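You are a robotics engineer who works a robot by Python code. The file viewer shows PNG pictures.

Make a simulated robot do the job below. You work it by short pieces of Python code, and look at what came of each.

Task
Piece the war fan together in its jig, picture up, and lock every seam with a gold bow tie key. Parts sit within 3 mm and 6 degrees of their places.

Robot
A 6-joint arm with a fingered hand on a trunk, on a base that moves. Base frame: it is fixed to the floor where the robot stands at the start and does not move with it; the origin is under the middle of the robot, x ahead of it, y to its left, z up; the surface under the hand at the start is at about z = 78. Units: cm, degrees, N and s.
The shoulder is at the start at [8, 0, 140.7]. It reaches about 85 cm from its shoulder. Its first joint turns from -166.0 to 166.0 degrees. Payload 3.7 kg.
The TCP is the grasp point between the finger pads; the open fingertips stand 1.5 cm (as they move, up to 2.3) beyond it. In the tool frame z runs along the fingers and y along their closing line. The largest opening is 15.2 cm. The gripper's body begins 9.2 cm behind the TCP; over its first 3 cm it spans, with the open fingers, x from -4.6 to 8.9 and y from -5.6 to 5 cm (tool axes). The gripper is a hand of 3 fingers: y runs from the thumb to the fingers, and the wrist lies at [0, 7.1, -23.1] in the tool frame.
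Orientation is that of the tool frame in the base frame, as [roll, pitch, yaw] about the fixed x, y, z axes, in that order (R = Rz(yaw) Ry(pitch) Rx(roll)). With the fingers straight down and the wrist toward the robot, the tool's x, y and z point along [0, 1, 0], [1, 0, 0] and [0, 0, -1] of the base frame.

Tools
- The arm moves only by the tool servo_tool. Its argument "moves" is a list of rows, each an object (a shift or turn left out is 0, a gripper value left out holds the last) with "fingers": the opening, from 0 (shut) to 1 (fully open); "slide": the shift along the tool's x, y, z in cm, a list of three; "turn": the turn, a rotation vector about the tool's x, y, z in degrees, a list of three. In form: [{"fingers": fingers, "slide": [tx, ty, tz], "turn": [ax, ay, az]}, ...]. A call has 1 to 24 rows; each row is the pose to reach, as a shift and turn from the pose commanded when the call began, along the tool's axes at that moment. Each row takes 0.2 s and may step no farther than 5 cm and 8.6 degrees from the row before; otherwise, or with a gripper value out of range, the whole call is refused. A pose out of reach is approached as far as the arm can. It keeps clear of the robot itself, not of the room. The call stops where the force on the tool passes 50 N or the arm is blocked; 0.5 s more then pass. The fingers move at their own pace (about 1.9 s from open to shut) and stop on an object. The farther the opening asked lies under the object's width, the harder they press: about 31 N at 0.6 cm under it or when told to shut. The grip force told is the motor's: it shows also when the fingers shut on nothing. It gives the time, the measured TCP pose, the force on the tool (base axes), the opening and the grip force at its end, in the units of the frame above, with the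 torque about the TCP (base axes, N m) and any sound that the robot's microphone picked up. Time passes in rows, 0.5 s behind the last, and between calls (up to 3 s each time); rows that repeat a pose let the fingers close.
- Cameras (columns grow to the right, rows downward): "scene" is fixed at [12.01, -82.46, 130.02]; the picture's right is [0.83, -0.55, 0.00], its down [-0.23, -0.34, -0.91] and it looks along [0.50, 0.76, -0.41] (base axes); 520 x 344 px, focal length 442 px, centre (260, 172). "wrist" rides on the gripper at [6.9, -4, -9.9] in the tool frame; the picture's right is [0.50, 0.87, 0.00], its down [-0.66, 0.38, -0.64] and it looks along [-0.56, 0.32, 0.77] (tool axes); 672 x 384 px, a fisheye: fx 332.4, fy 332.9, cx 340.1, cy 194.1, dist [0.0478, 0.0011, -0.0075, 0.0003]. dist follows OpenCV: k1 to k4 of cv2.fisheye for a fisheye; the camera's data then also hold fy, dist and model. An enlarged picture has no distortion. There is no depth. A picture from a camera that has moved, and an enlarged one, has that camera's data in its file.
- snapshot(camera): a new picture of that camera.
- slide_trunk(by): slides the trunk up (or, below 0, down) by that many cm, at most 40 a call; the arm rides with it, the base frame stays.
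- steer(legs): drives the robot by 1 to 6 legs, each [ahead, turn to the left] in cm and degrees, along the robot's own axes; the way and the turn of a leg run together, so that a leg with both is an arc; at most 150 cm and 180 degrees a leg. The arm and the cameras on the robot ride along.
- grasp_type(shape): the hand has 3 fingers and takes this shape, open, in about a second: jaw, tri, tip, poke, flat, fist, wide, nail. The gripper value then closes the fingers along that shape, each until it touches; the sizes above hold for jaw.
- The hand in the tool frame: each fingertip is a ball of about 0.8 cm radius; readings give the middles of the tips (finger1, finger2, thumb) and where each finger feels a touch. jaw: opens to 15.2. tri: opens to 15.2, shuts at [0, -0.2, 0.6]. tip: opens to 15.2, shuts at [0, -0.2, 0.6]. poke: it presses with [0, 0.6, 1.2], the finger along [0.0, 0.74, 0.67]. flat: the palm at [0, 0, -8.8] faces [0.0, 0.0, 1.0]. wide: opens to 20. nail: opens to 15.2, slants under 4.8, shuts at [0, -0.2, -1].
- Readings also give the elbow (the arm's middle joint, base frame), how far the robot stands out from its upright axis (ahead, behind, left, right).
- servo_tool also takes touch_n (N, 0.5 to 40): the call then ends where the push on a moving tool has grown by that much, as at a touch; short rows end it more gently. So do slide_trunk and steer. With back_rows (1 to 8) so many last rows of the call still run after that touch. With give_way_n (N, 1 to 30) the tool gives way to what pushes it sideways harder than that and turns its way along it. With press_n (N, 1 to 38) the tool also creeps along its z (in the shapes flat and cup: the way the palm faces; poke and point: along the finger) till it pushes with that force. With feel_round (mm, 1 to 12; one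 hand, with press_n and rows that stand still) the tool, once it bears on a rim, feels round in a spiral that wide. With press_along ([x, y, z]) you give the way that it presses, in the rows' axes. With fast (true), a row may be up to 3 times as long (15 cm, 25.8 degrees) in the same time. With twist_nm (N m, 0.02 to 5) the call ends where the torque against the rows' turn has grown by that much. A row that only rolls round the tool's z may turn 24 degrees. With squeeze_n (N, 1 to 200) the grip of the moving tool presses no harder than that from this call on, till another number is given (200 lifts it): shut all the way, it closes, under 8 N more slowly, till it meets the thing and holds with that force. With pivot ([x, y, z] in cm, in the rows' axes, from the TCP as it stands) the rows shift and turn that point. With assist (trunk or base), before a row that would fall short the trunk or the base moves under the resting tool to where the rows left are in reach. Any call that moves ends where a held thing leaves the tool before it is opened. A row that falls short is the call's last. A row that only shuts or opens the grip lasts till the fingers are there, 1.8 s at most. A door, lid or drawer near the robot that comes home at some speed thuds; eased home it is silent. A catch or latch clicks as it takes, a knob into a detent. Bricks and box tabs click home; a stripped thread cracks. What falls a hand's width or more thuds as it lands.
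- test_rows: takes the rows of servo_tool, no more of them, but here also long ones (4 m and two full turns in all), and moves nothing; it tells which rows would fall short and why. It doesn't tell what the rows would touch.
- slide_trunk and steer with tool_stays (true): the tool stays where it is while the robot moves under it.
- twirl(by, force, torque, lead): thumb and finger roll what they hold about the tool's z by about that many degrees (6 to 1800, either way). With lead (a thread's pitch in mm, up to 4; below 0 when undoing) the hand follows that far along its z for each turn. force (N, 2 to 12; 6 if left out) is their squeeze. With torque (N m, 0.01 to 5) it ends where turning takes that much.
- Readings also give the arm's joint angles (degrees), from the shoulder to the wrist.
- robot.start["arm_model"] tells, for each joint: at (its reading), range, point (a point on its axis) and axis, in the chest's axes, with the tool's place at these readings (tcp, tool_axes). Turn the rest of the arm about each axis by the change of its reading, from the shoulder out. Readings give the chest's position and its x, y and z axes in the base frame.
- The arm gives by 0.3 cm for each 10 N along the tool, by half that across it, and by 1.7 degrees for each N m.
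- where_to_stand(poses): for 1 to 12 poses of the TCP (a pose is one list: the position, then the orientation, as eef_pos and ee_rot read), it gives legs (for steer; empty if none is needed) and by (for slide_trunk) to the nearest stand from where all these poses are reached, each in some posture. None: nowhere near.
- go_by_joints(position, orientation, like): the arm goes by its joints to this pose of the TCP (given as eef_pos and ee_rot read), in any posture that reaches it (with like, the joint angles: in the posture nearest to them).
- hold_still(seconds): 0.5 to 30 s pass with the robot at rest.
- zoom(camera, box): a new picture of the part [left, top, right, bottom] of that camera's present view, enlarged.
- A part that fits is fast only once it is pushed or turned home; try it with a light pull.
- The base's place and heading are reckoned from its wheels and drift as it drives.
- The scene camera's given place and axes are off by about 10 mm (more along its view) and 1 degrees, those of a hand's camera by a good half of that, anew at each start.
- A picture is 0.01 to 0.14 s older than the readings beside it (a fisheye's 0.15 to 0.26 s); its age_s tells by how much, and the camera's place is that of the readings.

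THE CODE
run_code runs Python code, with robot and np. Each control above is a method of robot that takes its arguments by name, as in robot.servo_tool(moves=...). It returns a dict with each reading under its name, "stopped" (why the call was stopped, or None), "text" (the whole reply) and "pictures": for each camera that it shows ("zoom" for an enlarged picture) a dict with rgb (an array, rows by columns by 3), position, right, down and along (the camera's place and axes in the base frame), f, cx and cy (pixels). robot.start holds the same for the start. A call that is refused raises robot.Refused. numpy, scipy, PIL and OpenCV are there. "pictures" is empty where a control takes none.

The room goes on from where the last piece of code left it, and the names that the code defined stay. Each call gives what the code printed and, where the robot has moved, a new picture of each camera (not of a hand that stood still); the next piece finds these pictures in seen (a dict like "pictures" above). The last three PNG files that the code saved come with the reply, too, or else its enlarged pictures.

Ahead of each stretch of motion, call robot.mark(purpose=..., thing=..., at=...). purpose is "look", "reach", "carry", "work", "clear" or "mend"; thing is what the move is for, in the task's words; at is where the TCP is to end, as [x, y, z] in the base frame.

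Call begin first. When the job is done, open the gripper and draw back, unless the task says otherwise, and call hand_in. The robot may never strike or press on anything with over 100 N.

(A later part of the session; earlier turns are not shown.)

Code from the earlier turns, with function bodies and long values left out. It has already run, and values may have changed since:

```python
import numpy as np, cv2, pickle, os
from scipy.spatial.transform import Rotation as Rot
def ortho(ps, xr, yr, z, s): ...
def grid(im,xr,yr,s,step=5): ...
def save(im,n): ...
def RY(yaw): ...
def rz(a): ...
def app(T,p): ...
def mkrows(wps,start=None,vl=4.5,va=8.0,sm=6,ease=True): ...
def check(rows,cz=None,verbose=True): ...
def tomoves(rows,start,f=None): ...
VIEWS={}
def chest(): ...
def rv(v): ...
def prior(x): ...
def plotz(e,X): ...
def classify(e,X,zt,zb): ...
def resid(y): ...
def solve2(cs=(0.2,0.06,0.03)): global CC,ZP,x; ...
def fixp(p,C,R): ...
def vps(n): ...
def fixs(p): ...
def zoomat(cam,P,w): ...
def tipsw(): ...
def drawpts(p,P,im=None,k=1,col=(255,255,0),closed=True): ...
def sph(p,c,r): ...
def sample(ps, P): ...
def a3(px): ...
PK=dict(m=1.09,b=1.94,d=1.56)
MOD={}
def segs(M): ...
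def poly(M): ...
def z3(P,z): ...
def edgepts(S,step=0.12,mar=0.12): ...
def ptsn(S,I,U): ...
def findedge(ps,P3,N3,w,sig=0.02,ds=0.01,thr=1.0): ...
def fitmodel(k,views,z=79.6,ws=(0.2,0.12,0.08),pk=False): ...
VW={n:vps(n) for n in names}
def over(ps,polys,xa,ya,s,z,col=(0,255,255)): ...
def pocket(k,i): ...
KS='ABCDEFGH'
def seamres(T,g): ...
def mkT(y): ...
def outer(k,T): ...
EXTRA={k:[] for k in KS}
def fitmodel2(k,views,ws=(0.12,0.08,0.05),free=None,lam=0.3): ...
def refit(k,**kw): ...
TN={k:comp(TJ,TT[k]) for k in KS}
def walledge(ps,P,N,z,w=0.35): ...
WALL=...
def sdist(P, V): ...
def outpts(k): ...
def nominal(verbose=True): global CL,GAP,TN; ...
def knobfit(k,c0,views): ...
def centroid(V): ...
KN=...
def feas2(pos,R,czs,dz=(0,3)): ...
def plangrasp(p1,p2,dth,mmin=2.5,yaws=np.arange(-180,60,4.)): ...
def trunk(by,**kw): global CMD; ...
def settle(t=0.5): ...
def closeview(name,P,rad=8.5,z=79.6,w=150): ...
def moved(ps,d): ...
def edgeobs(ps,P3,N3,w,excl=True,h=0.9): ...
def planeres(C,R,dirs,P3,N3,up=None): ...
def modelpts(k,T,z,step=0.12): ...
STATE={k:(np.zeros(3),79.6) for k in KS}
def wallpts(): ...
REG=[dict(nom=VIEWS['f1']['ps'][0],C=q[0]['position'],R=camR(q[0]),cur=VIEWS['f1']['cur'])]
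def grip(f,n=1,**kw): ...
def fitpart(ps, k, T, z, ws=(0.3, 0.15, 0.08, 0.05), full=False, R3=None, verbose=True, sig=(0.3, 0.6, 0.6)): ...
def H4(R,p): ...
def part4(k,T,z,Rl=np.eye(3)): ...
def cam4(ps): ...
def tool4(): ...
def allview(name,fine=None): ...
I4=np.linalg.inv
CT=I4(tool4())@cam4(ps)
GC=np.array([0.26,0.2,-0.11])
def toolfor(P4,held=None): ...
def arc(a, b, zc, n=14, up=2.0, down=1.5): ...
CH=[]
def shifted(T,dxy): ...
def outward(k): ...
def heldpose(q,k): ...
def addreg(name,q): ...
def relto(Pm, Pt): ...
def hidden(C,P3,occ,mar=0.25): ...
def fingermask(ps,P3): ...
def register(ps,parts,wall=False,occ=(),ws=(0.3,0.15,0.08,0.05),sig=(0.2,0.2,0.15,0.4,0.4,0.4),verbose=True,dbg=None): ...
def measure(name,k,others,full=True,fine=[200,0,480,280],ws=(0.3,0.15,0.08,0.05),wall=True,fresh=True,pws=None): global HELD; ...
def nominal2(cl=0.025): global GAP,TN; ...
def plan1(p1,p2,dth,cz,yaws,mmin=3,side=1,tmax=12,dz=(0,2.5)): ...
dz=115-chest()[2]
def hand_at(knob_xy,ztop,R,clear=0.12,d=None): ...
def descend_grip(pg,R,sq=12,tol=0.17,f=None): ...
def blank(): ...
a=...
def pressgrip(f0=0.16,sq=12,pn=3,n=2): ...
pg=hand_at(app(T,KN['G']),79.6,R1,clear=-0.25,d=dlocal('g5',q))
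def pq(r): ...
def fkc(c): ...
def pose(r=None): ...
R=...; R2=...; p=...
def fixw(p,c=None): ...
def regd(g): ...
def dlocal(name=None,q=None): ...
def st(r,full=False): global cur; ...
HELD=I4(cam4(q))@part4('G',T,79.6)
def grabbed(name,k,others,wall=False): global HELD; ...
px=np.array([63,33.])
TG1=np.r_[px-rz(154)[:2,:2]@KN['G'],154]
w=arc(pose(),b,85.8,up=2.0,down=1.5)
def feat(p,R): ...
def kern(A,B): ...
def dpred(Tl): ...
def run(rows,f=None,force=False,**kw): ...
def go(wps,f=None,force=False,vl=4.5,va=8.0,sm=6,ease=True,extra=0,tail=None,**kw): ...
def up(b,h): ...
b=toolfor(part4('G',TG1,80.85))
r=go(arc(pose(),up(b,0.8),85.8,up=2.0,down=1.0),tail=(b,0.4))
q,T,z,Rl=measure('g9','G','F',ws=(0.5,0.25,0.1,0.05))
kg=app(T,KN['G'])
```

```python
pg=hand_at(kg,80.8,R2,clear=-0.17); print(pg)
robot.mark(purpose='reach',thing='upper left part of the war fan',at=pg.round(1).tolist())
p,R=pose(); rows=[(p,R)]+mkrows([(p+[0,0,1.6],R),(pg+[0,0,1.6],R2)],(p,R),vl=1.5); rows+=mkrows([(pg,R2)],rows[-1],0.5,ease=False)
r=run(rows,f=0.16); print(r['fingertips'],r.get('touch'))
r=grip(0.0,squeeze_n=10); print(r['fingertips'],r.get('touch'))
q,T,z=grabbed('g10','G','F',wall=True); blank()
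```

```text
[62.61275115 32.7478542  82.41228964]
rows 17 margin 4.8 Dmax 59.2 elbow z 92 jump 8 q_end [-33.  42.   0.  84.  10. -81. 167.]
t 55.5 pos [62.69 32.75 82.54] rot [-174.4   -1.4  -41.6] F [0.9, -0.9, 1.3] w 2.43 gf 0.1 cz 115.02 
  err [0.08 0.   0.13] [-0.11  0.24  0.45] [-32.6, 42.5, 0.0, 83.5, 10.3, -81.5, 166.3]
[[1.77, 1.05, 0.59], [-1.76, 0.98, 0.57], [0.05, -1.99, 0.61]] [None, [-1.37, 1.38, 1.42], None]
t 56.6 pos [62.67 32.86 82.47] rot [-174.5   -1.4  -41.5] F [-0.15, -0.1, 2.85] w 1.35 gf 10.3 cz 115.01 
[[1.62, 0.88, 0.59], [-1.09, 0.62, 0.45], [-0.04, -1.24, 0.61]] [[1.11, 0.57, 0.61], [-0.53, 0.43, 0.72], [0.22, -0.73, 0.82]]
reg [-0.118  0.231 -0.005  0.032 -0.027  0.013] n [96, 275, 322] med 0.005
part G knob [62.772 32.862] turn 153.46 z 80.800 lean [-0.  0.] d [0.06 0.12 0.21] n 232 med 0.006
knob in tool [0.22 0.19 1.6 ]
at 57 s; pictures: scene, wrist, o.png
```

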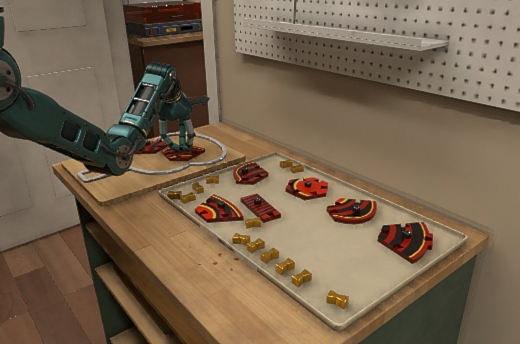

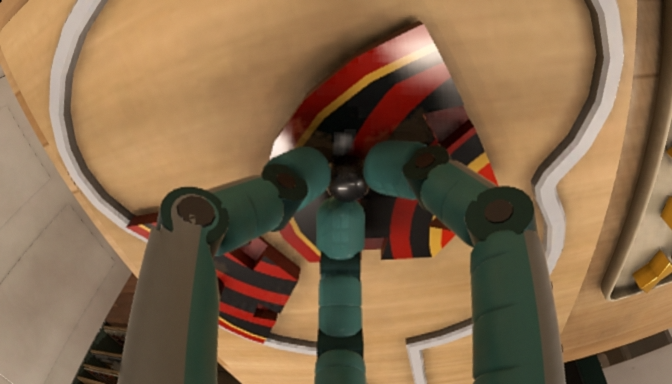

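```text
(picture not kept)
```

```python
def Tat(k,xy,th): return np.r_[np.asarray(xy)-rz(th)[:2,:2]@KN[k],th]
def clear(k,T,others):
    S=segs(dict(V=MOD[k]['V'],pk={})); P=np.vstack([app(T,ptsn(S,*edgepts(S,0.2,0.0))[0])]); o={'wall':round(float(-sdist(P,WALL).max()),2)}
    for j in others: o[j]=round(float(sdist(P,app(STATE[j][0],MOD[j]['V'])).min()),2)
    return o
kt=app(TN['G'],KN['G']); way=[Tat('G',(66.6,35.5),158),Tat('G',(67.5,40.5),160),Tat('G',kt+[0.33,-1.2],160)]
for t_ in way: print(clear('G',t_,'F'))
STATE['G']=(T,79.0)
robot.mark(purpose='carry',thing='upper left part of the war fan',at=toolfor(part4('G',TN['G'],80.8))[0].round(1).tolist())
r=go([toolfor(part4('G',t_,80.85)) for t_ in way],vl=1.2,extra=1); print(r['fingertips'],r.get('touch'))
q,T,z,Rl=measure('g11','G','F',ws=(0.4,0.2,0.1,0.05)); print(clear('G',T,'F'))
save(over(q,[app(T,poly(MOD['G'])),app(STATE['F'][0],poly(MOD['F']))],(52,76),(30,51),40,80.8),'o.png')
```

```text
{'wall': 1.69, 'F': 1.58}
{'wall': 0.47, 'F': 0.52}
{'wall': 0.07, 'F': 0.41}
rows 13 margin 3.9 Dmax 59.6 elbow z 93 jump 5 q_end [-38.  65.   0.  35.  13. -56. 159.]
t 59.7 pos [67.14 43.09 82.49] rot [-174.4   -1.4  -35.4] F [0.0, 0.0, 0.9] w 1.38 gf 10.5 cz 115.01 
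  err [ 0.05 -0.15 -0.03] [ 0.08 -0.03 -0.45] [-37.8, 64.3, 0.0, 36.3, 13.1, -56.7, 159.9]
[[1.57, 0.9, 0.43], [-0.98, 0.58, 0.54], [-0.01, -1.17, 0.47]] [[1.1, 0.53, 0.68], [-0.51, 0.36, 0.68], [0.22, -0.7, 0.84]]
reg [ 0.071  0.087 -0.052 -0.089  0.086  0.021] n [96, 176, 333] med 0.004
part G knob [67.368 43.119] turn 158.82 z 80.820 lean [0.01 0.05] d [-0.01 -0.04 -0.75] n 239 med 0.003
  off target [ 0.425 -1.321] -1.17
{'wall': 0.11, 'F': 0.45}
at 60 s; pictures: scene, wrist, o.png
```

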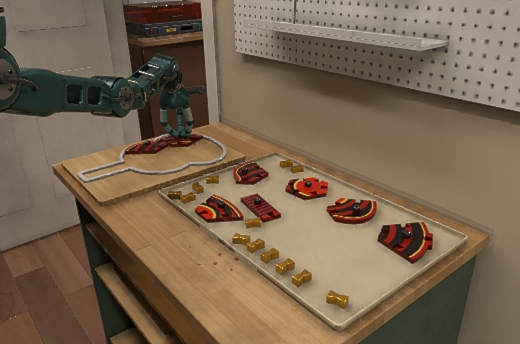

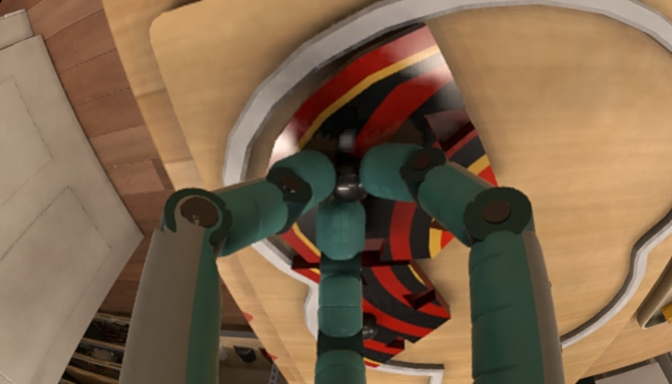

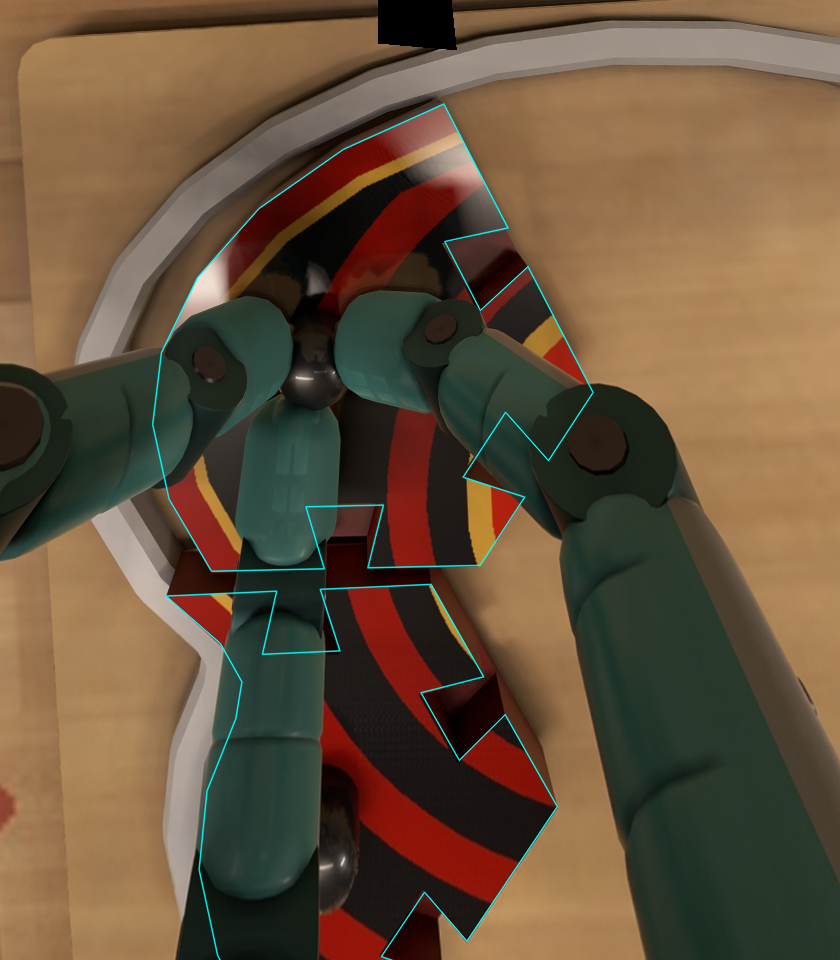

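```python
b=relto(part4('G',T,z),part4('G',TN['G'],z))
r=go([b],vl=0.35,extra=1)
q,T,z,Rl=measure('g12','G','F'); print(clear('G',T,'F')); blank()
```

```text
rows 7 margin 1.8 Dmax 60.1 elbow z 104 jump 1 q_end [-39.  67.   0.  31.  14. -54. 159.]
t 61.6 pos [66.63 44.4  82.53] rot [-174.4   -1.5  -34.4] F [0.2, -2.1, 1.0] w 1.35 gf 9.9 cz 115.01 
  err [-0.08 -0.01  0.04] [-0.02 -0.05 -0.15] [-39.0, 66.4, 0.0, 31.7, 13.3, -54.2, 159.4]
reg [-0.     0.05  -0.019 -0.013 -0.007  0.031] n [56, 128, 254] med 0.005
part G knob [66.872 44.451] turn 160.00 z 80.820 lean [-0.06  0.05] d [ 0.01 -0.    0.14] n 245 med 0.003
  off target [-0.071  0.011] 0.02
{'wall': -0.01, 'F': 0.07}
at 62 s; pictures: scene, wrist, o.png
```

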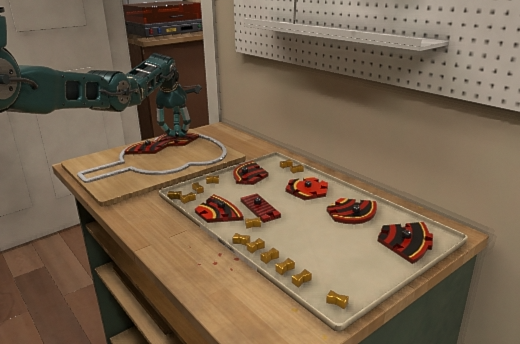

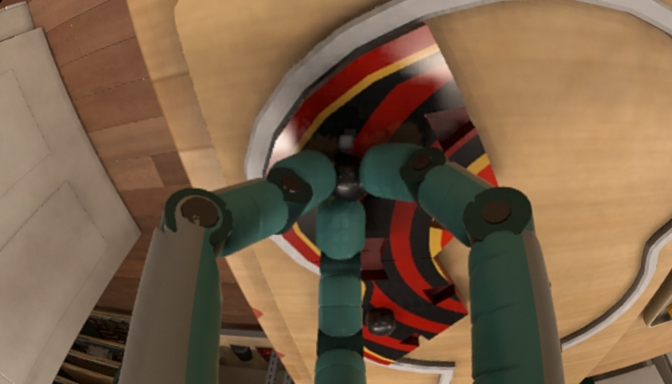

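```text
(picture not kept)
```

```python
RV={}
def regview(name):
    g=[g for g in REG if g['nom'] is VIEWS[name]['ps'][0]][-1]
    return [fixp(p,g['C'],g['R']) for p in VIEWS[name]['ps']+VIEWS.get(name+'b',{'ps':[]})['ps']]
xa,ya,s=(52,58),(-43,-37),100
ims=[grid(ortho(p_,xa,ya,80.4,s),xa,ya,s,1) for p_ in (regview('g1'),regview('g5'),VW['scene'])]
xa,ya=(51,57),(-36,-30)
ims2=[grid(ortho(p_,xa,ya,80.4,s),xa,ya,s,1) for p_ in (regview('f1'),regview('f2'),VW['v4'])]
save(np.vstack([np.hstack(ims),np.hstack(ims2)]),'o.png')
for n in ('g1','g5','f1','f2'): print(n,regview(n)[0]['position'].round(2))
print(VW['scene'][0]['position'],VW['v4'][0]['position'])
```

```text
g1 [ 66.08 -46.98  96.08]
g5 [ 65.7  -47.36  91.31]
f1 [ 66.45 -31.17  96.82]
f2 [ 66.72 -30.73  91.11]
[ 11.75879817 -81.49067486 129.89173141] [ 73.72291056 -23.67987802 108.01181642]
at 62 s; pictures: o.png
```

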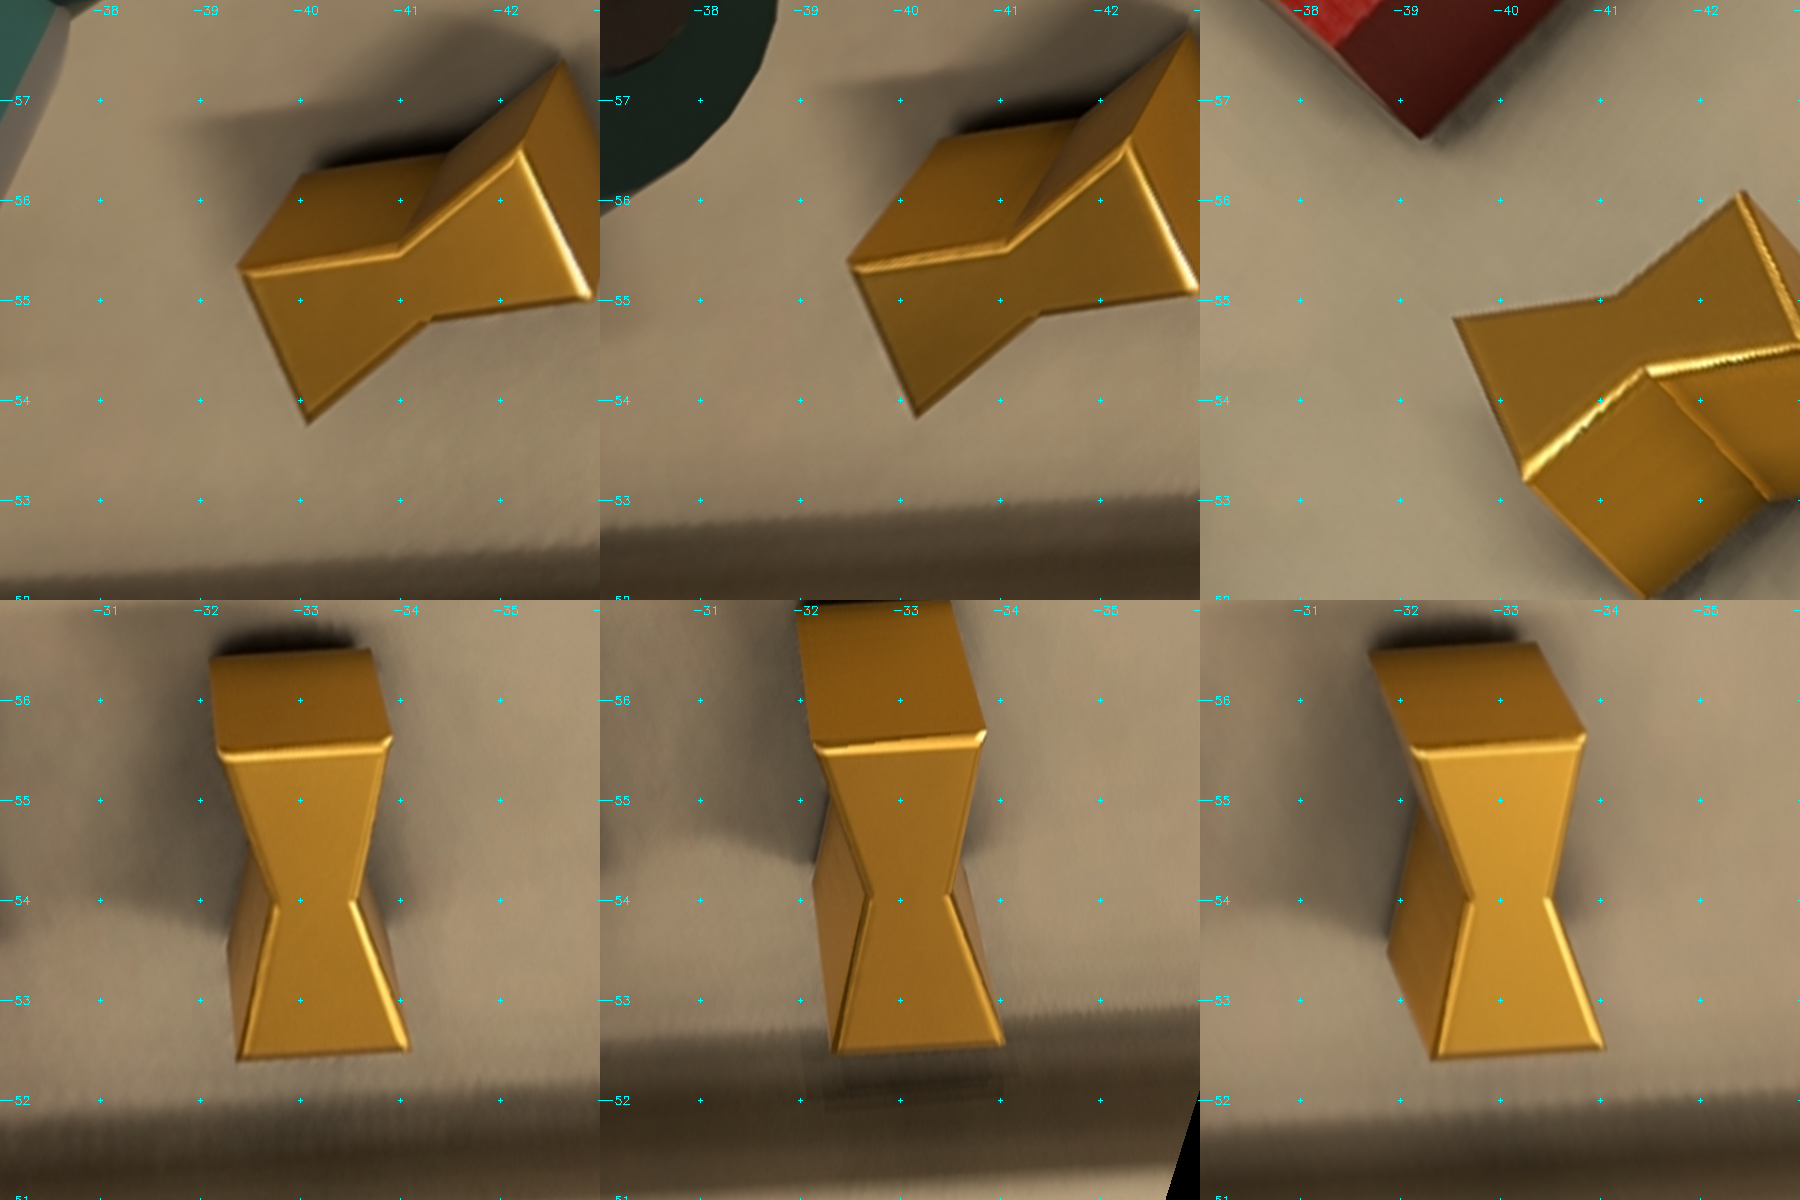

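```python
def pkstats(k,ps,T,z):
    S=segs(MOD[k]); out=[]; idx=0; n=len(MOD[k]['V'])
    for i in range(n):
        if i in MOD[k]['pk']:
            row=[]
            for j in range(5):
                P,N=ptsn(S[idx+j:idx+j+1],*edgepts(S[idx+j:idx+j+1],0.08,0.2)); P3=z3(app(T,P),z);N3=z3(N@rz(T[2])[:2,:2].T,0)
                off,g,ok=findedge(ps,P3,N3,0.1,sig=0.012); d=ps[0]['position']-P3; lean=(d*N3).sum(1)/d[:,2]; ok&=(g>2)&~((lean>-0.005)&(lean<0.15))
                row.append(np.median(off[ok]) if ok.sum()>4 else np.nan)
            out.append(row); idx+=5
        else: idx+=1
    return np.array(out)
A=np.vstack([pkstats('F',regview('f1'),np.zeros(3),79.6),pkstats('F',regview('g9'),*STATE['F']),pkstats('B',VW['v3'],np.zeros(3),79.6),pkstats('D',regview('f1'),np.zeros(3),79.6),pkstats('D',VW['v4'],np.zeros(3),79.6),pkstats('E',regview('g1'),np.zeros(3),79.6),pkstats('C',VW['v2'],np.zeros(3),79.6)])
print(np.nanmedian(A,0).round(3)); dd=np.nanmedian(np.nanmean(A[:,[0,4]],1)-A[:,2]); print('deeper by',dd,'flanks',np.nanmedian(np.nanmean(A[:,[1,3]],1))); blank()
```

```text
[ 0.005  0.016 -0.054  0.013 -0.   ]
code64:15: RuntimeWarning: Mean of empty slice
  print(np.nanmedian(A,0).round(3)); dd=np.nanmedian(np.nanmean(A[:,[0,4]],1)-A[:,2]); print('deeper by',dd,'flanks',np.nanmedian(np.nanmean(A[:,[1,3]],1))); blank()
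deeper by 0.06678553551908063 flanks 0.01641603051407093
at 62 s; pictures: o.png
```

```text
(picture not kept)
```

```python
PK.update(m=1.06,b=1.95,d=1.625)
TGf=T.copy()
EXTRA['F'].append((regview('g9'),STATE['F'][0],80.8)); EXTRA['G']+= [(regview('g12'),TGf,80.82),(regview('g9'),Tat('G',(62.71,32.743),153.25),80.83)]
EXTRA['D'].append((regview('f1'),np.zeros(3),79.6)); EXTRA['H'].append((regview('f1'),np.zeros(3),79.6))
for k in KS: refit(k,ws=(0.07,0.05,0.04))
nominal2()
STATE['F']=(fitpart(regview('g9'),'F',*STATE['F'])[0],80.8); STATE['G']=(fitpart(regview('g12'),'G',TGf,80.82)[0],80.8)
for k in 'CDAHB':
    for cz1 in (109,115,121,127,133,139):
        row=[]
        for cz2 in (109,115,121,127,133,139):
            ys=np.arange(-130,40,2.); R1=np.array([RY(y) for y in ys]); m1,s1=feas2(np.r_[KN[k],81.3],R1,[cz1],(0,4)); m2,s2=feas2(np.r_[app(TN[k],KN[k]),82.5],rz(TN[k][2])@R1,[cz2],(0,2))
            m=np.where((s1[0]>0)&(s2[0]>0),np.minimum(m1[0],m2[0]),-99); i=m.argmax()
            if m[i]>0: row.append((cz2,int(ys[i]),round(float(m[i]),1)))
        if row: print(k,cz1,row)
blank()
```

```text
A med 0.002 1094 pk [ 0.07 -0.01  0.02] L [9.26 6.33 4.8  0.71 0.96 2.13 1.98 1.96 2.12 2.09 3.16] D [0.02 0.06 0.1 ]
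B med 0.003 1022 pk [ 0.01 -0.01  0.01  0.    0.01 -0.  ] L [5.18 5.61 5.83 6.34 4.92 6.39] D [0.03 0.04 0.19]
C med 0.002 1100 pk [-0.01 -0.    0.01] L [8.13 5.6  8.12 2.88 3.08 3.05 2.94 1.6 ] D [0.04 0.04 0.06]
D med 0.003 791 pk [-0.03 -0.   -0.01] L [4.77 5.86 8.12 1.07 2.56 2.26 2.07 1.94 2.02 2.01 2.32] D [0.03 0.03 0.13]
E med 0.004 499 pk [-0.    0.    0.01  0.  ] L [9.17 4.9  9.08 1.44 2.88 0.81 4.54 0.73 2.56 2.72 1.3 ] D [0.02 0.01 0.05]
F med 0.003 1683 pk [-0.03 -0.   -0.05] L [6.64 6.39 9.25 3.06 2.17 2.2  1.96 1.94 0.95 0.98 1.93] D [0.02 0.04 0.08]
G med 0.002 1068 pk [-0.01 -0.01 -0.01] L [8.13 5.17 6.71 2.16 1.95 1.71 2.07 2.34 2.55 2.76] D [0.01 0.02 0.06]
H med 0.002 1152 pk [0.08] L [11.34  4.44 11.25  4.43] D [0.05 0.03 0.06]
gap 0.138
[[-0.01  0.   -0.    0.   -0.01  0.01  0.01  0.01 -0.    0.    0.01 -0.
  -0.03]
 [-0.    0.   -0.   -0.01  0.01 -0.01  0.   -0.    0.    0.   -0.01 -0.
  -0.08]
 [-0.01  0.   -0.01 -0.   -0.01  0.    0.   -0.01 -0.    0.01 -0.   -0.
   0.  ]]
{'A': ([55.62, 25.49], 130.1), 'B': ([61.16, 34.36], 50.0), 'C': ([71.51, 34.63], 1.0), 'D': ([66.82, 24.76], 20.0), 'E': ([50.43, 34.51], -119.9), 'F': ([56.06, 42.93], 80.2), 'G': ([66.95, 44.44], 159.9), 'H': ([38.64, 33.11], 100.0)}
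part F knob [56.059 42.948] turn 80.16 z 80.800 lean [-0.  0.] d [ 0.    0.   -0.08] n 367 med 0.003
part G knob [66.869 44.449] turn 160.01 z 80.820 lean [-0.  0.] d [-0.   -0.    0.01] n 251 med 0.001
C 127 [(109, -48, 4.3), (115, -50, 1.4)]
C 133 [(109, -48, 4.3), (115, -50, 1.4)]
C 139 [(109, -48, 4.3), (115, -50, 1.4)]
A 115 [(133, -68, 0.9)]
A 121 [(133, -70, 1.2)]
A 127 [(133, -70, 1.5)]
A 133 [(133, -72, 1.6)]
A 139 [(133, -72, 1.4)]
H 121 [(127, -60, 3.2), (133, -46, 4.6), (139, -32, 6.5)]
H 127 [(127, -72, 9.1), (133, -62, 12.7), (139, -46, 14.2)]
H 133 [(127, -72, 9.1), (133, -72, 18.7), (139, -64, 23.6)]
H 139 [(127, -72, 9.1), (133, -74, 19.7), (139, -70, 27.4)]
B 109 [(109, -46, 5.0), (115, -56, 9.7), (121, -64, 12.5), (127, -64, 12.5), (133, -76, 10.4)]
B 115 [(109, -52, 3.8), (115, -64, 8.5), (121, -76, 12.4), (127, -76, 12.4), (133, -78, 10.9)]
B 121 [(109, -64, 1.8), (115, -82, 6.4), (121, -82, 6.6), (127, -82, 6.6), (133, -82, 6.6)]
at 62 s; pictures: o.png
```

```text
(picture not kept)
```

```python
robot.mark(purpose='clear',thing='upper left part of the war fan',at=[66.6,44.4,94.5])
grip(0.17); trunk(12)
R1=RY(-48); pg=hand_at(KN['C'],79.6,R1,clear=-0.17); print(pg)
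robot.mark(purpose='reach',thing='top part of the war fan',at=pg.round(1).tolist())
def sweep(a,b,n=14,down=0,zf=None):
    w=arc(a,up(b,down),0,n=n,up=0,down=0); s=np.cumsum([np.linalg.norm(x[0][:2]-y[0][:2]) for x,y in zip(w,[a]+w)]); s/=s[-1]
    w=[(np.r_[p[:2],a[0][2]+(b[0][2]+down-a[0][2])*(si if zf is None else zf(si))],R) for si,(p,R) in zip(s,w)]
    return w+([b] if down else [])
go(sweep(pose(),up((pg,R1),3.5),down=1.5),extra=2)
def lookat(name,k,others,wall=False,show=False):
    ps=moved(allview(name,[200,0,480,280]),dpred(tool4())); q,d=register(ps,list(others)+[k],wall=wall,ws=(0.4,0.2,0.1,0.05)); addreg(name,q); return q
q=lookat('c1','C','AH'); EXTRA['C'].append((q,np.zeros(3),79.6))
save(over(q,[poly(MOD[k]) for k in 'CAH'],(44,72),(-16,16),35,79.6),'o.png')
```

```text
t 63.1 pos [66.55 44.54 82.59] rot [-174.4   -1.5  -34.3] F [0.22, -0.28, 0.62] w 2.72 gf 0.1 cz 115.01 
t 65.3 pos [66.43 44.58 94.38] rot [-174.4   -1.4  -34.4] F [0.5, 1.1, 0.6] w 2.66 gf 0.0 cz 126.69 
[55.37020817 -2.30325991 81.068901  ]
rows 15 margin 7.0 Dmax 59.0 elbow z 95 jump 11 q_end [ 11.  16.   0. 110.  31. -98. 139.]
t 68.3 pos [55.65 -2.44 84.71] rot [-1.799e+02 -1.000e-01 -4.770e+01] F [-0.09, -0.13, -0.42] w 2.66 gf 0.1 cz 126.7 
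  err [ 0.28 -0.13  0.14] [-0.01 -0.13  0.33] [11.4, 16.7, 0.0, 109.8, 31.6, -98.5, 139.0]
reg [ 0.059  0.018  0.055  0.277 -0.016  0.174] n [164, 180, 194] med 0.007
at 68 s; pictures: scene, wrist, o.png
```

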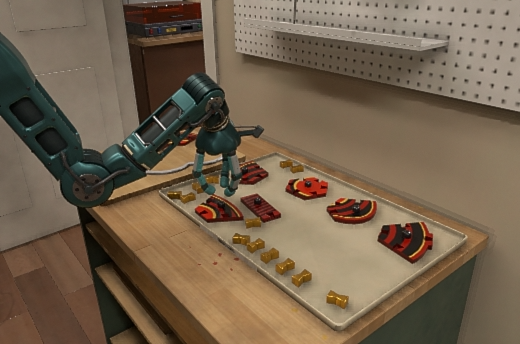

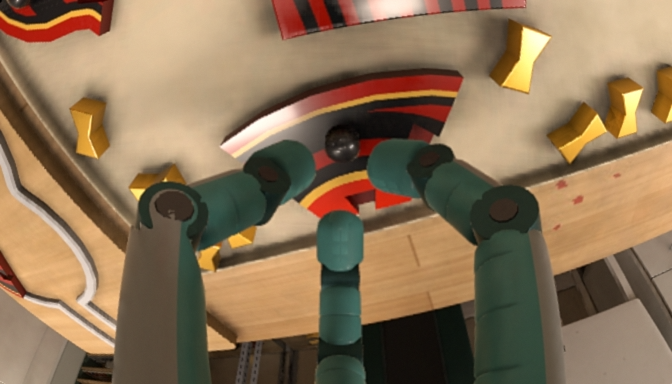

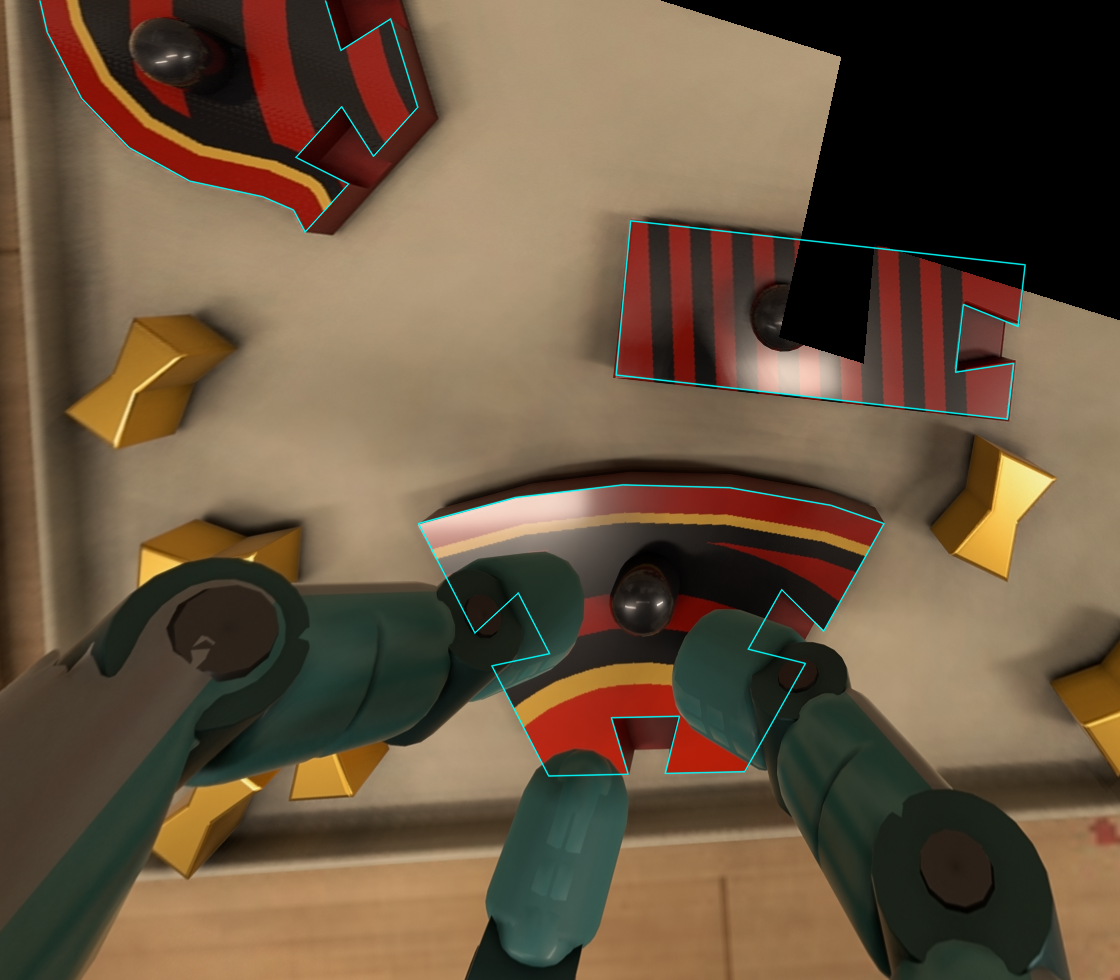

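```python
CHAIN=(pose()[0]-np.array([0.28,-0.13,0.14]),R1); CE=[]
def start_est(al=0.5):
    p,R=pose()
    if CHAIN is None: return p,R
    return p+al*(CHAIN[0]-p),R@Rot.from_rotvec(al*Rot.from_matrix(R.T@CHAIN[1]).as_rotvec()).as_matrix()
def run(rows,f=None,force=False,al=0.0,**kw):
    global CHAIN
    start=start_est(al); m,ez,jump=check(rows)
    if not force: assert m>0 and ez>90 and jump<45,'path fails'
    if f is not None and not np.ndim(f): f=[f]*len(rows)
    n=len(rows); cuts=[0,n] if n<=24 else ([0,min(24,n-5),n] if n<=48 else [0,24,48,n])
    for a,b in zip(cuts,cuts[1:]):
        part=rows[a:b]; mv=tomoves(part,start,None if f is None else f[a:b]); before=cur
        r=robot.servo_tool(moves=mv,**kw); start=part[-1]
        if CHAIN is not None: CHAIN=(CHAIN[0]+CHAIN[1]@mv[-1]['slide'],CHAIN[1]@rv(mv[-1]['turn']))
        if r['stopped'] or 'press_n' in kw: CHAIN=None
        if r['stopped']: break
    st(r); p,R=pose(); e=lambda s:((p-s[0]).round(2),np.degrees(Rot.from_matrix(R@s[1].T).as_rotvec()).round(1))
    print('  err',*e(start),'| chain',*(e(CHAIN) if CHAIN else ''),r['joint angles'])
    if CHAIN is None: CHAIN=(p,R)
    CE.append((cur,CHAIN)); return r
def trunk(by,**kw):
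    global CHAIN
    c0=chest(); r=st(robot.slide_trunk(by=float(by),**kw))
    if CHAIN is not None and not kw.get('tool_stays'): CHAIN=(CHAIN[0]+chest()-c0,CHAIN[1])
    return r
def seat(k,R,z=79.6,clear=-0.2,sq=12):
    pg=hand_at(app(STATE[k][0],KN[k]),z,R,clear=clear,d=dlocal())
    r=go([up((pg,R),0.7)],tail=((pg,R),0.35),vl=1.4,al=0.5); print(r['fingertips'],r.get('touch'),r['wrist_force'])
    return r
r=seat('C',R1); blank()
```

```text
rows 6 margin 18.2 Dmax 42.5 elbow z 94 jump 2 q_end [ 11.  14.   0. 106.  31. -92. 136.]
t 69.8 pos [55.49 -2.36 81.13] rot [-179.9   -0.3  -47.6] F [-0.7, -0.8, 3.4] w 2.64 gf 0.0 cz 126.72 
  err [ 0.18 -0.01  0.15] [-0.1 -0.3  0.4] | chain [ 0.32 -0.08  0.22] [-0.1 -0.4  0.6] [11.2, 13.7, 0.0, 105.6, 31.1, -92.2, 135.2]
[[1.81, 0.99, 0.58], [-1.89, 1.1, 0.57], [0.08, -2.08, 0.65]] [[1.56, 1.11, 1.5], [-1.71, 0.99, 1.5], [-0.3, -2.15, 1.39]] [-0.7, -0.8, 3.4]
at 70 s; pictures: scene, wrist, o.png
```

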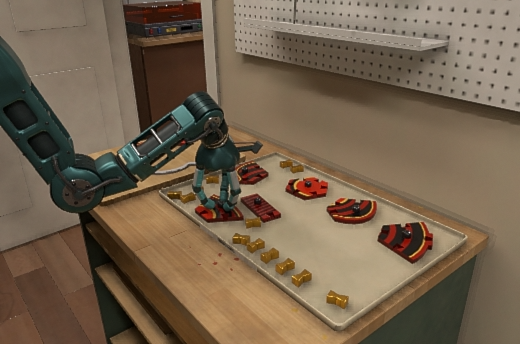

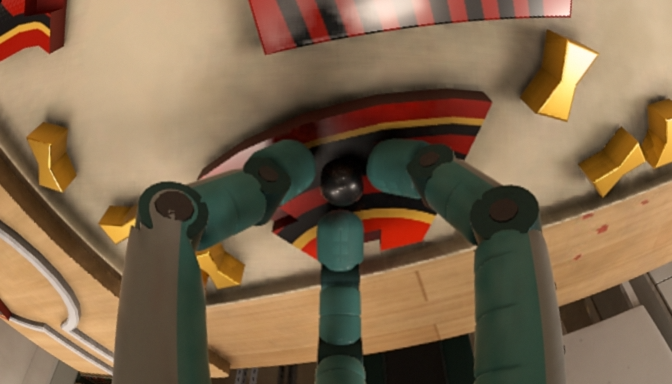

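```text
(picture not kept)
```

```python
r=grip(0.0,squeeze_n=12); print(r['fingertips'],r.get('touch'))
q,T,z=grabbed('c2','C','AH'); assert r['grip_force']>8
kt=app(TN['C'],KN['C']); T1=Tat('C',kt+[-0.9,-1.2],TN['C'][2]); print(clear('C',T1,'FG')); STATE['C']=(T,79.0)
b=toolfor(part4('C',T1,80.9)); dz=111.7-chest()[2]
robot.mark(purpose='carry',thing='top part of the war fan',at=toolfor(part4('C',TN['C'],80.8))[0].round(1).tolist())
a=up(pose(),3); w=[a]+sweep(a,up(b,2.0-dz),zf=lambda s:min(1,s*1.15))
go(w); trunk(dz)
r=go([up(b,0.6)],vl=0.8,tail=(b,0.3),extra=1)
q,T,z,Rl=measure('c3','C','FG',ws=(0.4,0.2,0.1,0.05)); print(clear('C',T,'FG'))
save(over(q,[app(T,poly(MOD['C']))]+[app(STATE[k][0],poly(MOD[k])) for k in 'FG'],(52,77),(24,51),36,80.8),'o.png')
```

```text
t 70.5 pos [55.55 -2.38 81.12] rot [-179.8   -0.3  -47.6] F [-0.33, -0.94, 3.37] w 1.54 gf 0.4 cz 126.71 
[[1.42, 0.85, 0.62], [-1.49, 0.83, 0.55], [-0.06, -1.54, 0.57]] [[0.98, 0.67, 1.35], [-0.9, 0.49, 0.8], [-0.06, -1.2, 1.1]]
reg [-0.115  0.027 -0.132  0.032 -0.056  0.173] n [112, 161] med 0.011
part C knob [55.375 -2.53 ] turn 0.52 z 79.600 lean [-0. -0.] d [ 0.05 -0.04  0.52] n 201 med 0.005
knob in tool [-0.04  0.06  1.39]
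Traceback (most recent call last):
  File "code68", line 3, in <module>
    q,T,z=grabbed('c2','C','AH'); assert r['grip_force']>8
                                         ^^^^^^^^^^^^^^^^^
AssertionError
at 70 s; pictures: scene, wrist, 574_zoom.png, 575_zoom.png, 576_zoom.png
```

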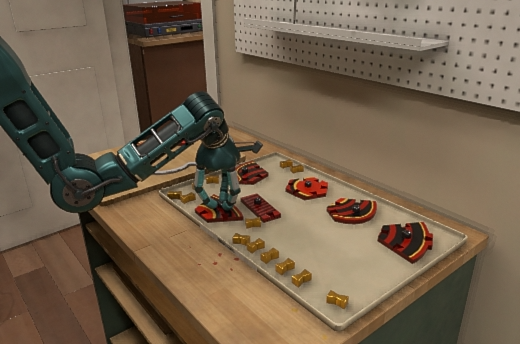

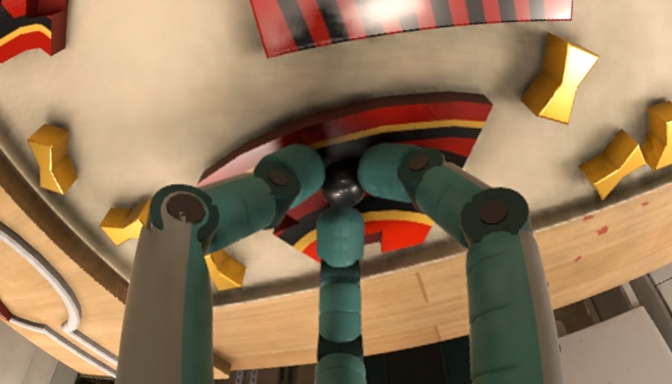

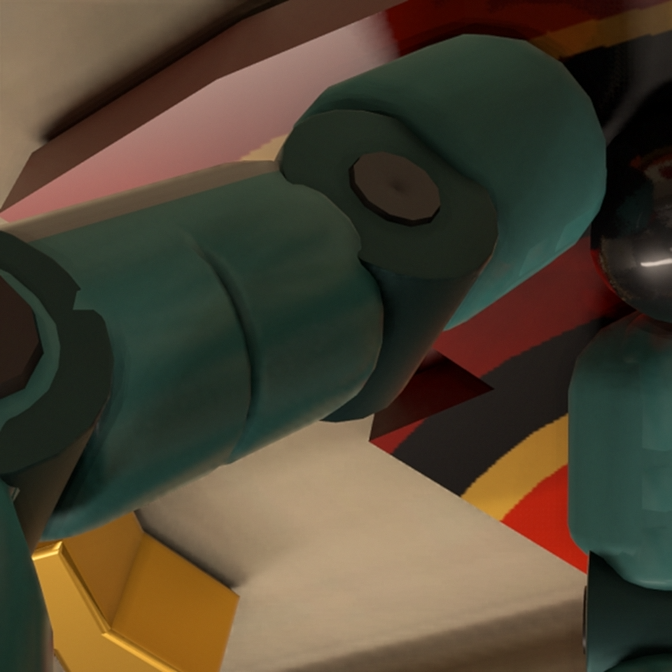

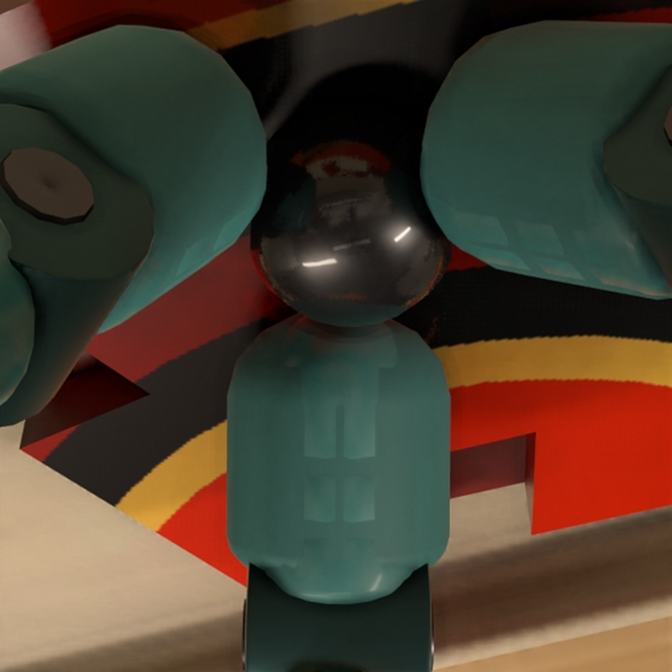

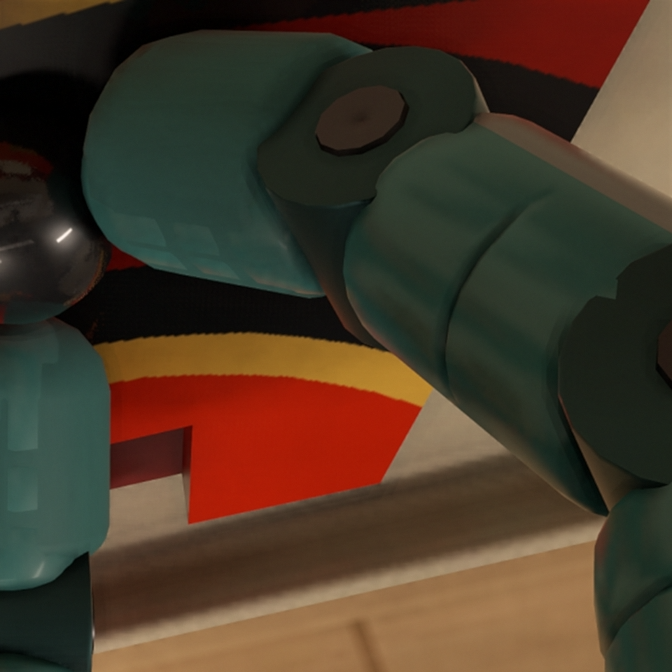

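```python
blank(); REG.pop()
r=grip(0.0,n=2,squeeze_n=12); print(r['fingertips'],r.get('touch')); assert r['grip_force']>8
q,T,z=grabbed('c2','C','AH')
kt=app(TN['C'],KN['C']); T1=Tat('C',kt+[-0.9,-1.2],TN['C'][2]); print(clear('C',T1,'FG')); STATE['C']=(T,79.0)
b=toolfor(part4('C',T1,80.9)); dz=111.7-chest()[2]
robot.mark(purpose='carry',thing='top part of the war fan',at=toolfor(part4('C',TN['C'],80.8))[0].round(1).tolist())
a=up(pose(),3); w=[a]+sweep(a,up(b,2.0-dz),zf=lambda s:min(1,s*1.15))
go(w); trunk(dz)
r=go([up(b,0.6)],vl=0.8,tail=(b,0.3),extra=1)
q,T,z,Rl=measure('c3','C','FG',ws=(0.4,0.2,0.1,0.05)); print(clear('C',T,'FG'))
save(over(q,[app(T,poly(MOD['C']))]+[app(STATE[k][0],poly(MOD[k])) for k in 'FG'],(52,77),(24,51),36,80.8),'o.png')
```

```text
t 71.2 pos [55.5  -2.31 81.1 ] rot [-179.7   -0.3  -47.6] F [0.39, -0.61, 2.78] w 1.6 gf 11.9 cz 126.71 
[[1.3, 0.72, 0.51], [-1.35, 0.62, 0.5], [0.02, -1.35, 0.5]] [[0.78, 0.5, 0.53], [-0.76, 0.37, 0.55], [-0.02, -0.91, 0.76]]
reg [-0.124 -0.008 -0.153 -0.053  0.037  0.02 ] n [120, 138] med 0.005
part C knob [55.301 -2.472] turn 0.06 z 79.600 lean [-0. -0.] d [-0.07  0.06 -0.46] n 212 med 0.003
knob in tool [-0.06  0.05  1.37]
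{'wall': 0.46, 'F': 5.49, 'G': 0.81}
rows 12 margin 5.8 Dmax 58.2 elbow z 95 jump 9 q_end [-29.  65.   0.  47.   9. -73. 166.]
t 74.2 pos [70.87 33.07 99.07] rot [-179.8    0.2  -46.7] F [0.1, -0.8, -0.2] w 1.56 gf 12.2 cz 126.65 
  err [ 0.14 -0.15 -0.29] [ 0.1  0.4 -0.2] | chain [-0.03 -0.01 -0.  ] [ 0.  -0.1  0.4] [-28.9, 65.9, 0.0, 45.3, 9.8, -72.2, 166.0]
t 76.6 pos [71.07 33.2  84.2 ] rot [-179.7    0.2  -46.7] F [-0.2, -0.5, -1.1] w 1.56 gf 12.1 cz 112.05 
rows 5 margin 6.1 Dmax 58.3 elbow z 100 jump 1 q_end [-29.  63.   0.  46.  10. -70. 166.]
t 78.1 pos [70.83 33.16 82.36] rot [-179.6   -0.4  -46.6] F [0.1, 0.0, -0.4] w 1.56 gf 12.8 cz 112.05 
  err [ 0.1  -0.06  0.02] [-0.2 -0.1 -0.1] | chain [ 0.1  -0.01 -0.25] [-0.  -0.2  0.2] [-29.2, 63.4, 0.0, 46.2, 9.4, -70.3, 165.7]
reg [ 0.128 -0.259  0.071  0.082  0.023 -0.083] n [70, 63, 72, 202] med 0.003
part C knob [70.847 33.127] turn -0.11 z 80.960 lean [-0.12  0.16] d [ 0.   -0.01 -0.97] n 249 med 0.002
  off target [-0.665 -1.506] -1.16
{'wall': 0.21, 'F': 5.83, 'G': 1.15}
at 78 s; pictures: scene, wrist, o.png
```

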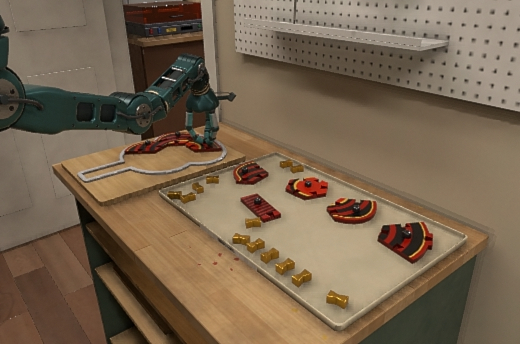

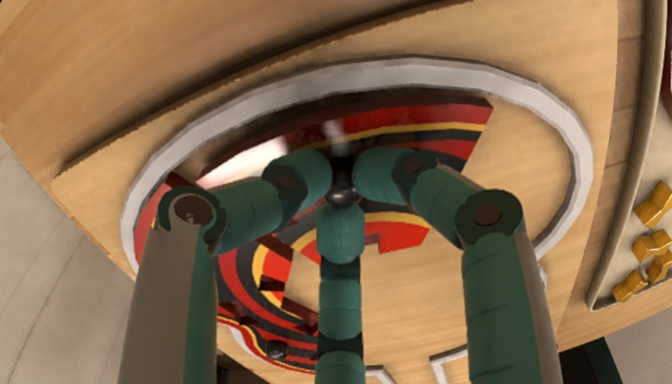

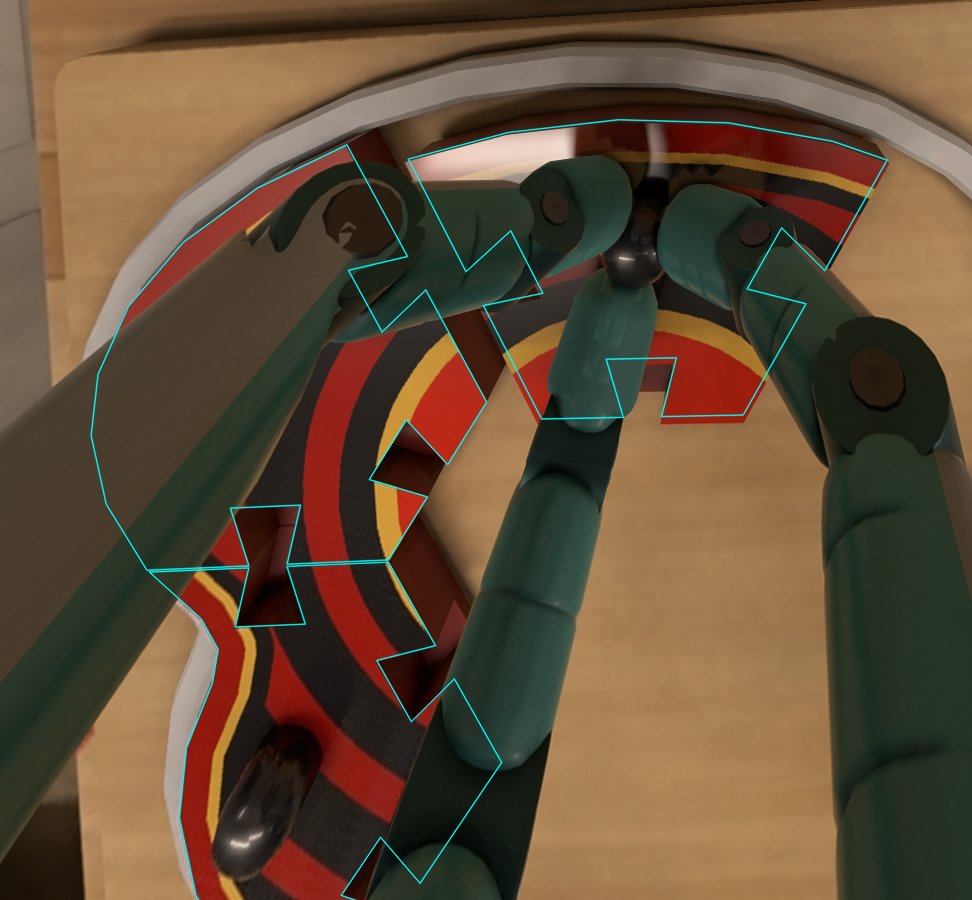

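```python
def home(k,T,z,Tt=None,zt=80.81,vl=0.35):
    b=relto(part4(k,T,z),part4(k,TN[k] if Tt is None else Tt,zt)); return go([b],vl=vl,extra=1)
home('C',T,z)
q,T,z,Rl=measure('c4','C','FG'); print(clear('C',T,'FG')); blank()
```

```text
rows 8 margin 3.8 Dmax 59.7 elbow z 100 jump 2 q_end [-30.  68.   0.  35.  10. -64. 164.]
t 80.2 pos [71.41 34.69 82.24] rot [-179.6   -0.4  -45.6] F [0.4, -1.1, 2.7] w 1.56 gf 11.6 cz 112.05 
  err [-0.08  0.02  0.02] [ 0.  -0.  -0.2] | chain [ 0.01  0.01 -0.22] [ 0.  -0.2  0.1] [-30.1, 68.1, 0.0, 35.3, 9.9, -64.2, 164.5]
reg [ 0.047 -0.098  0.057  0.043 -0.098 -0.035] n [56, 72, 75, 229] med 0.004
part C knob [71.453 34.689] turn 0.65 z 80.853 lean [ 0.03 -0.2 ] d [ 0.01 -0.   -0.22] n 250 med 0.002
  off target [-0.058  0.056] -0.39
{'wall': 0.02, 'F': 5.32, 'G': 0.08}
at 80 s; pictures: scene, wrist, o.png
```

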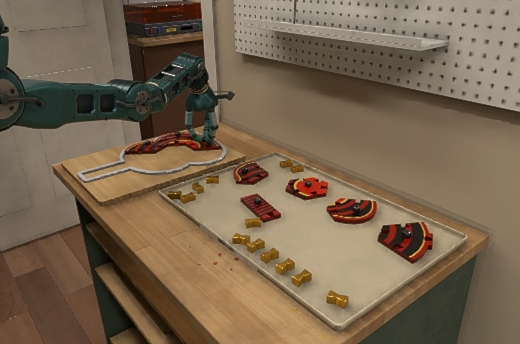

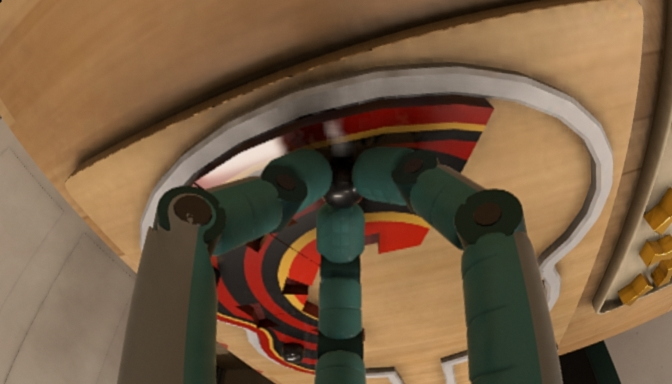

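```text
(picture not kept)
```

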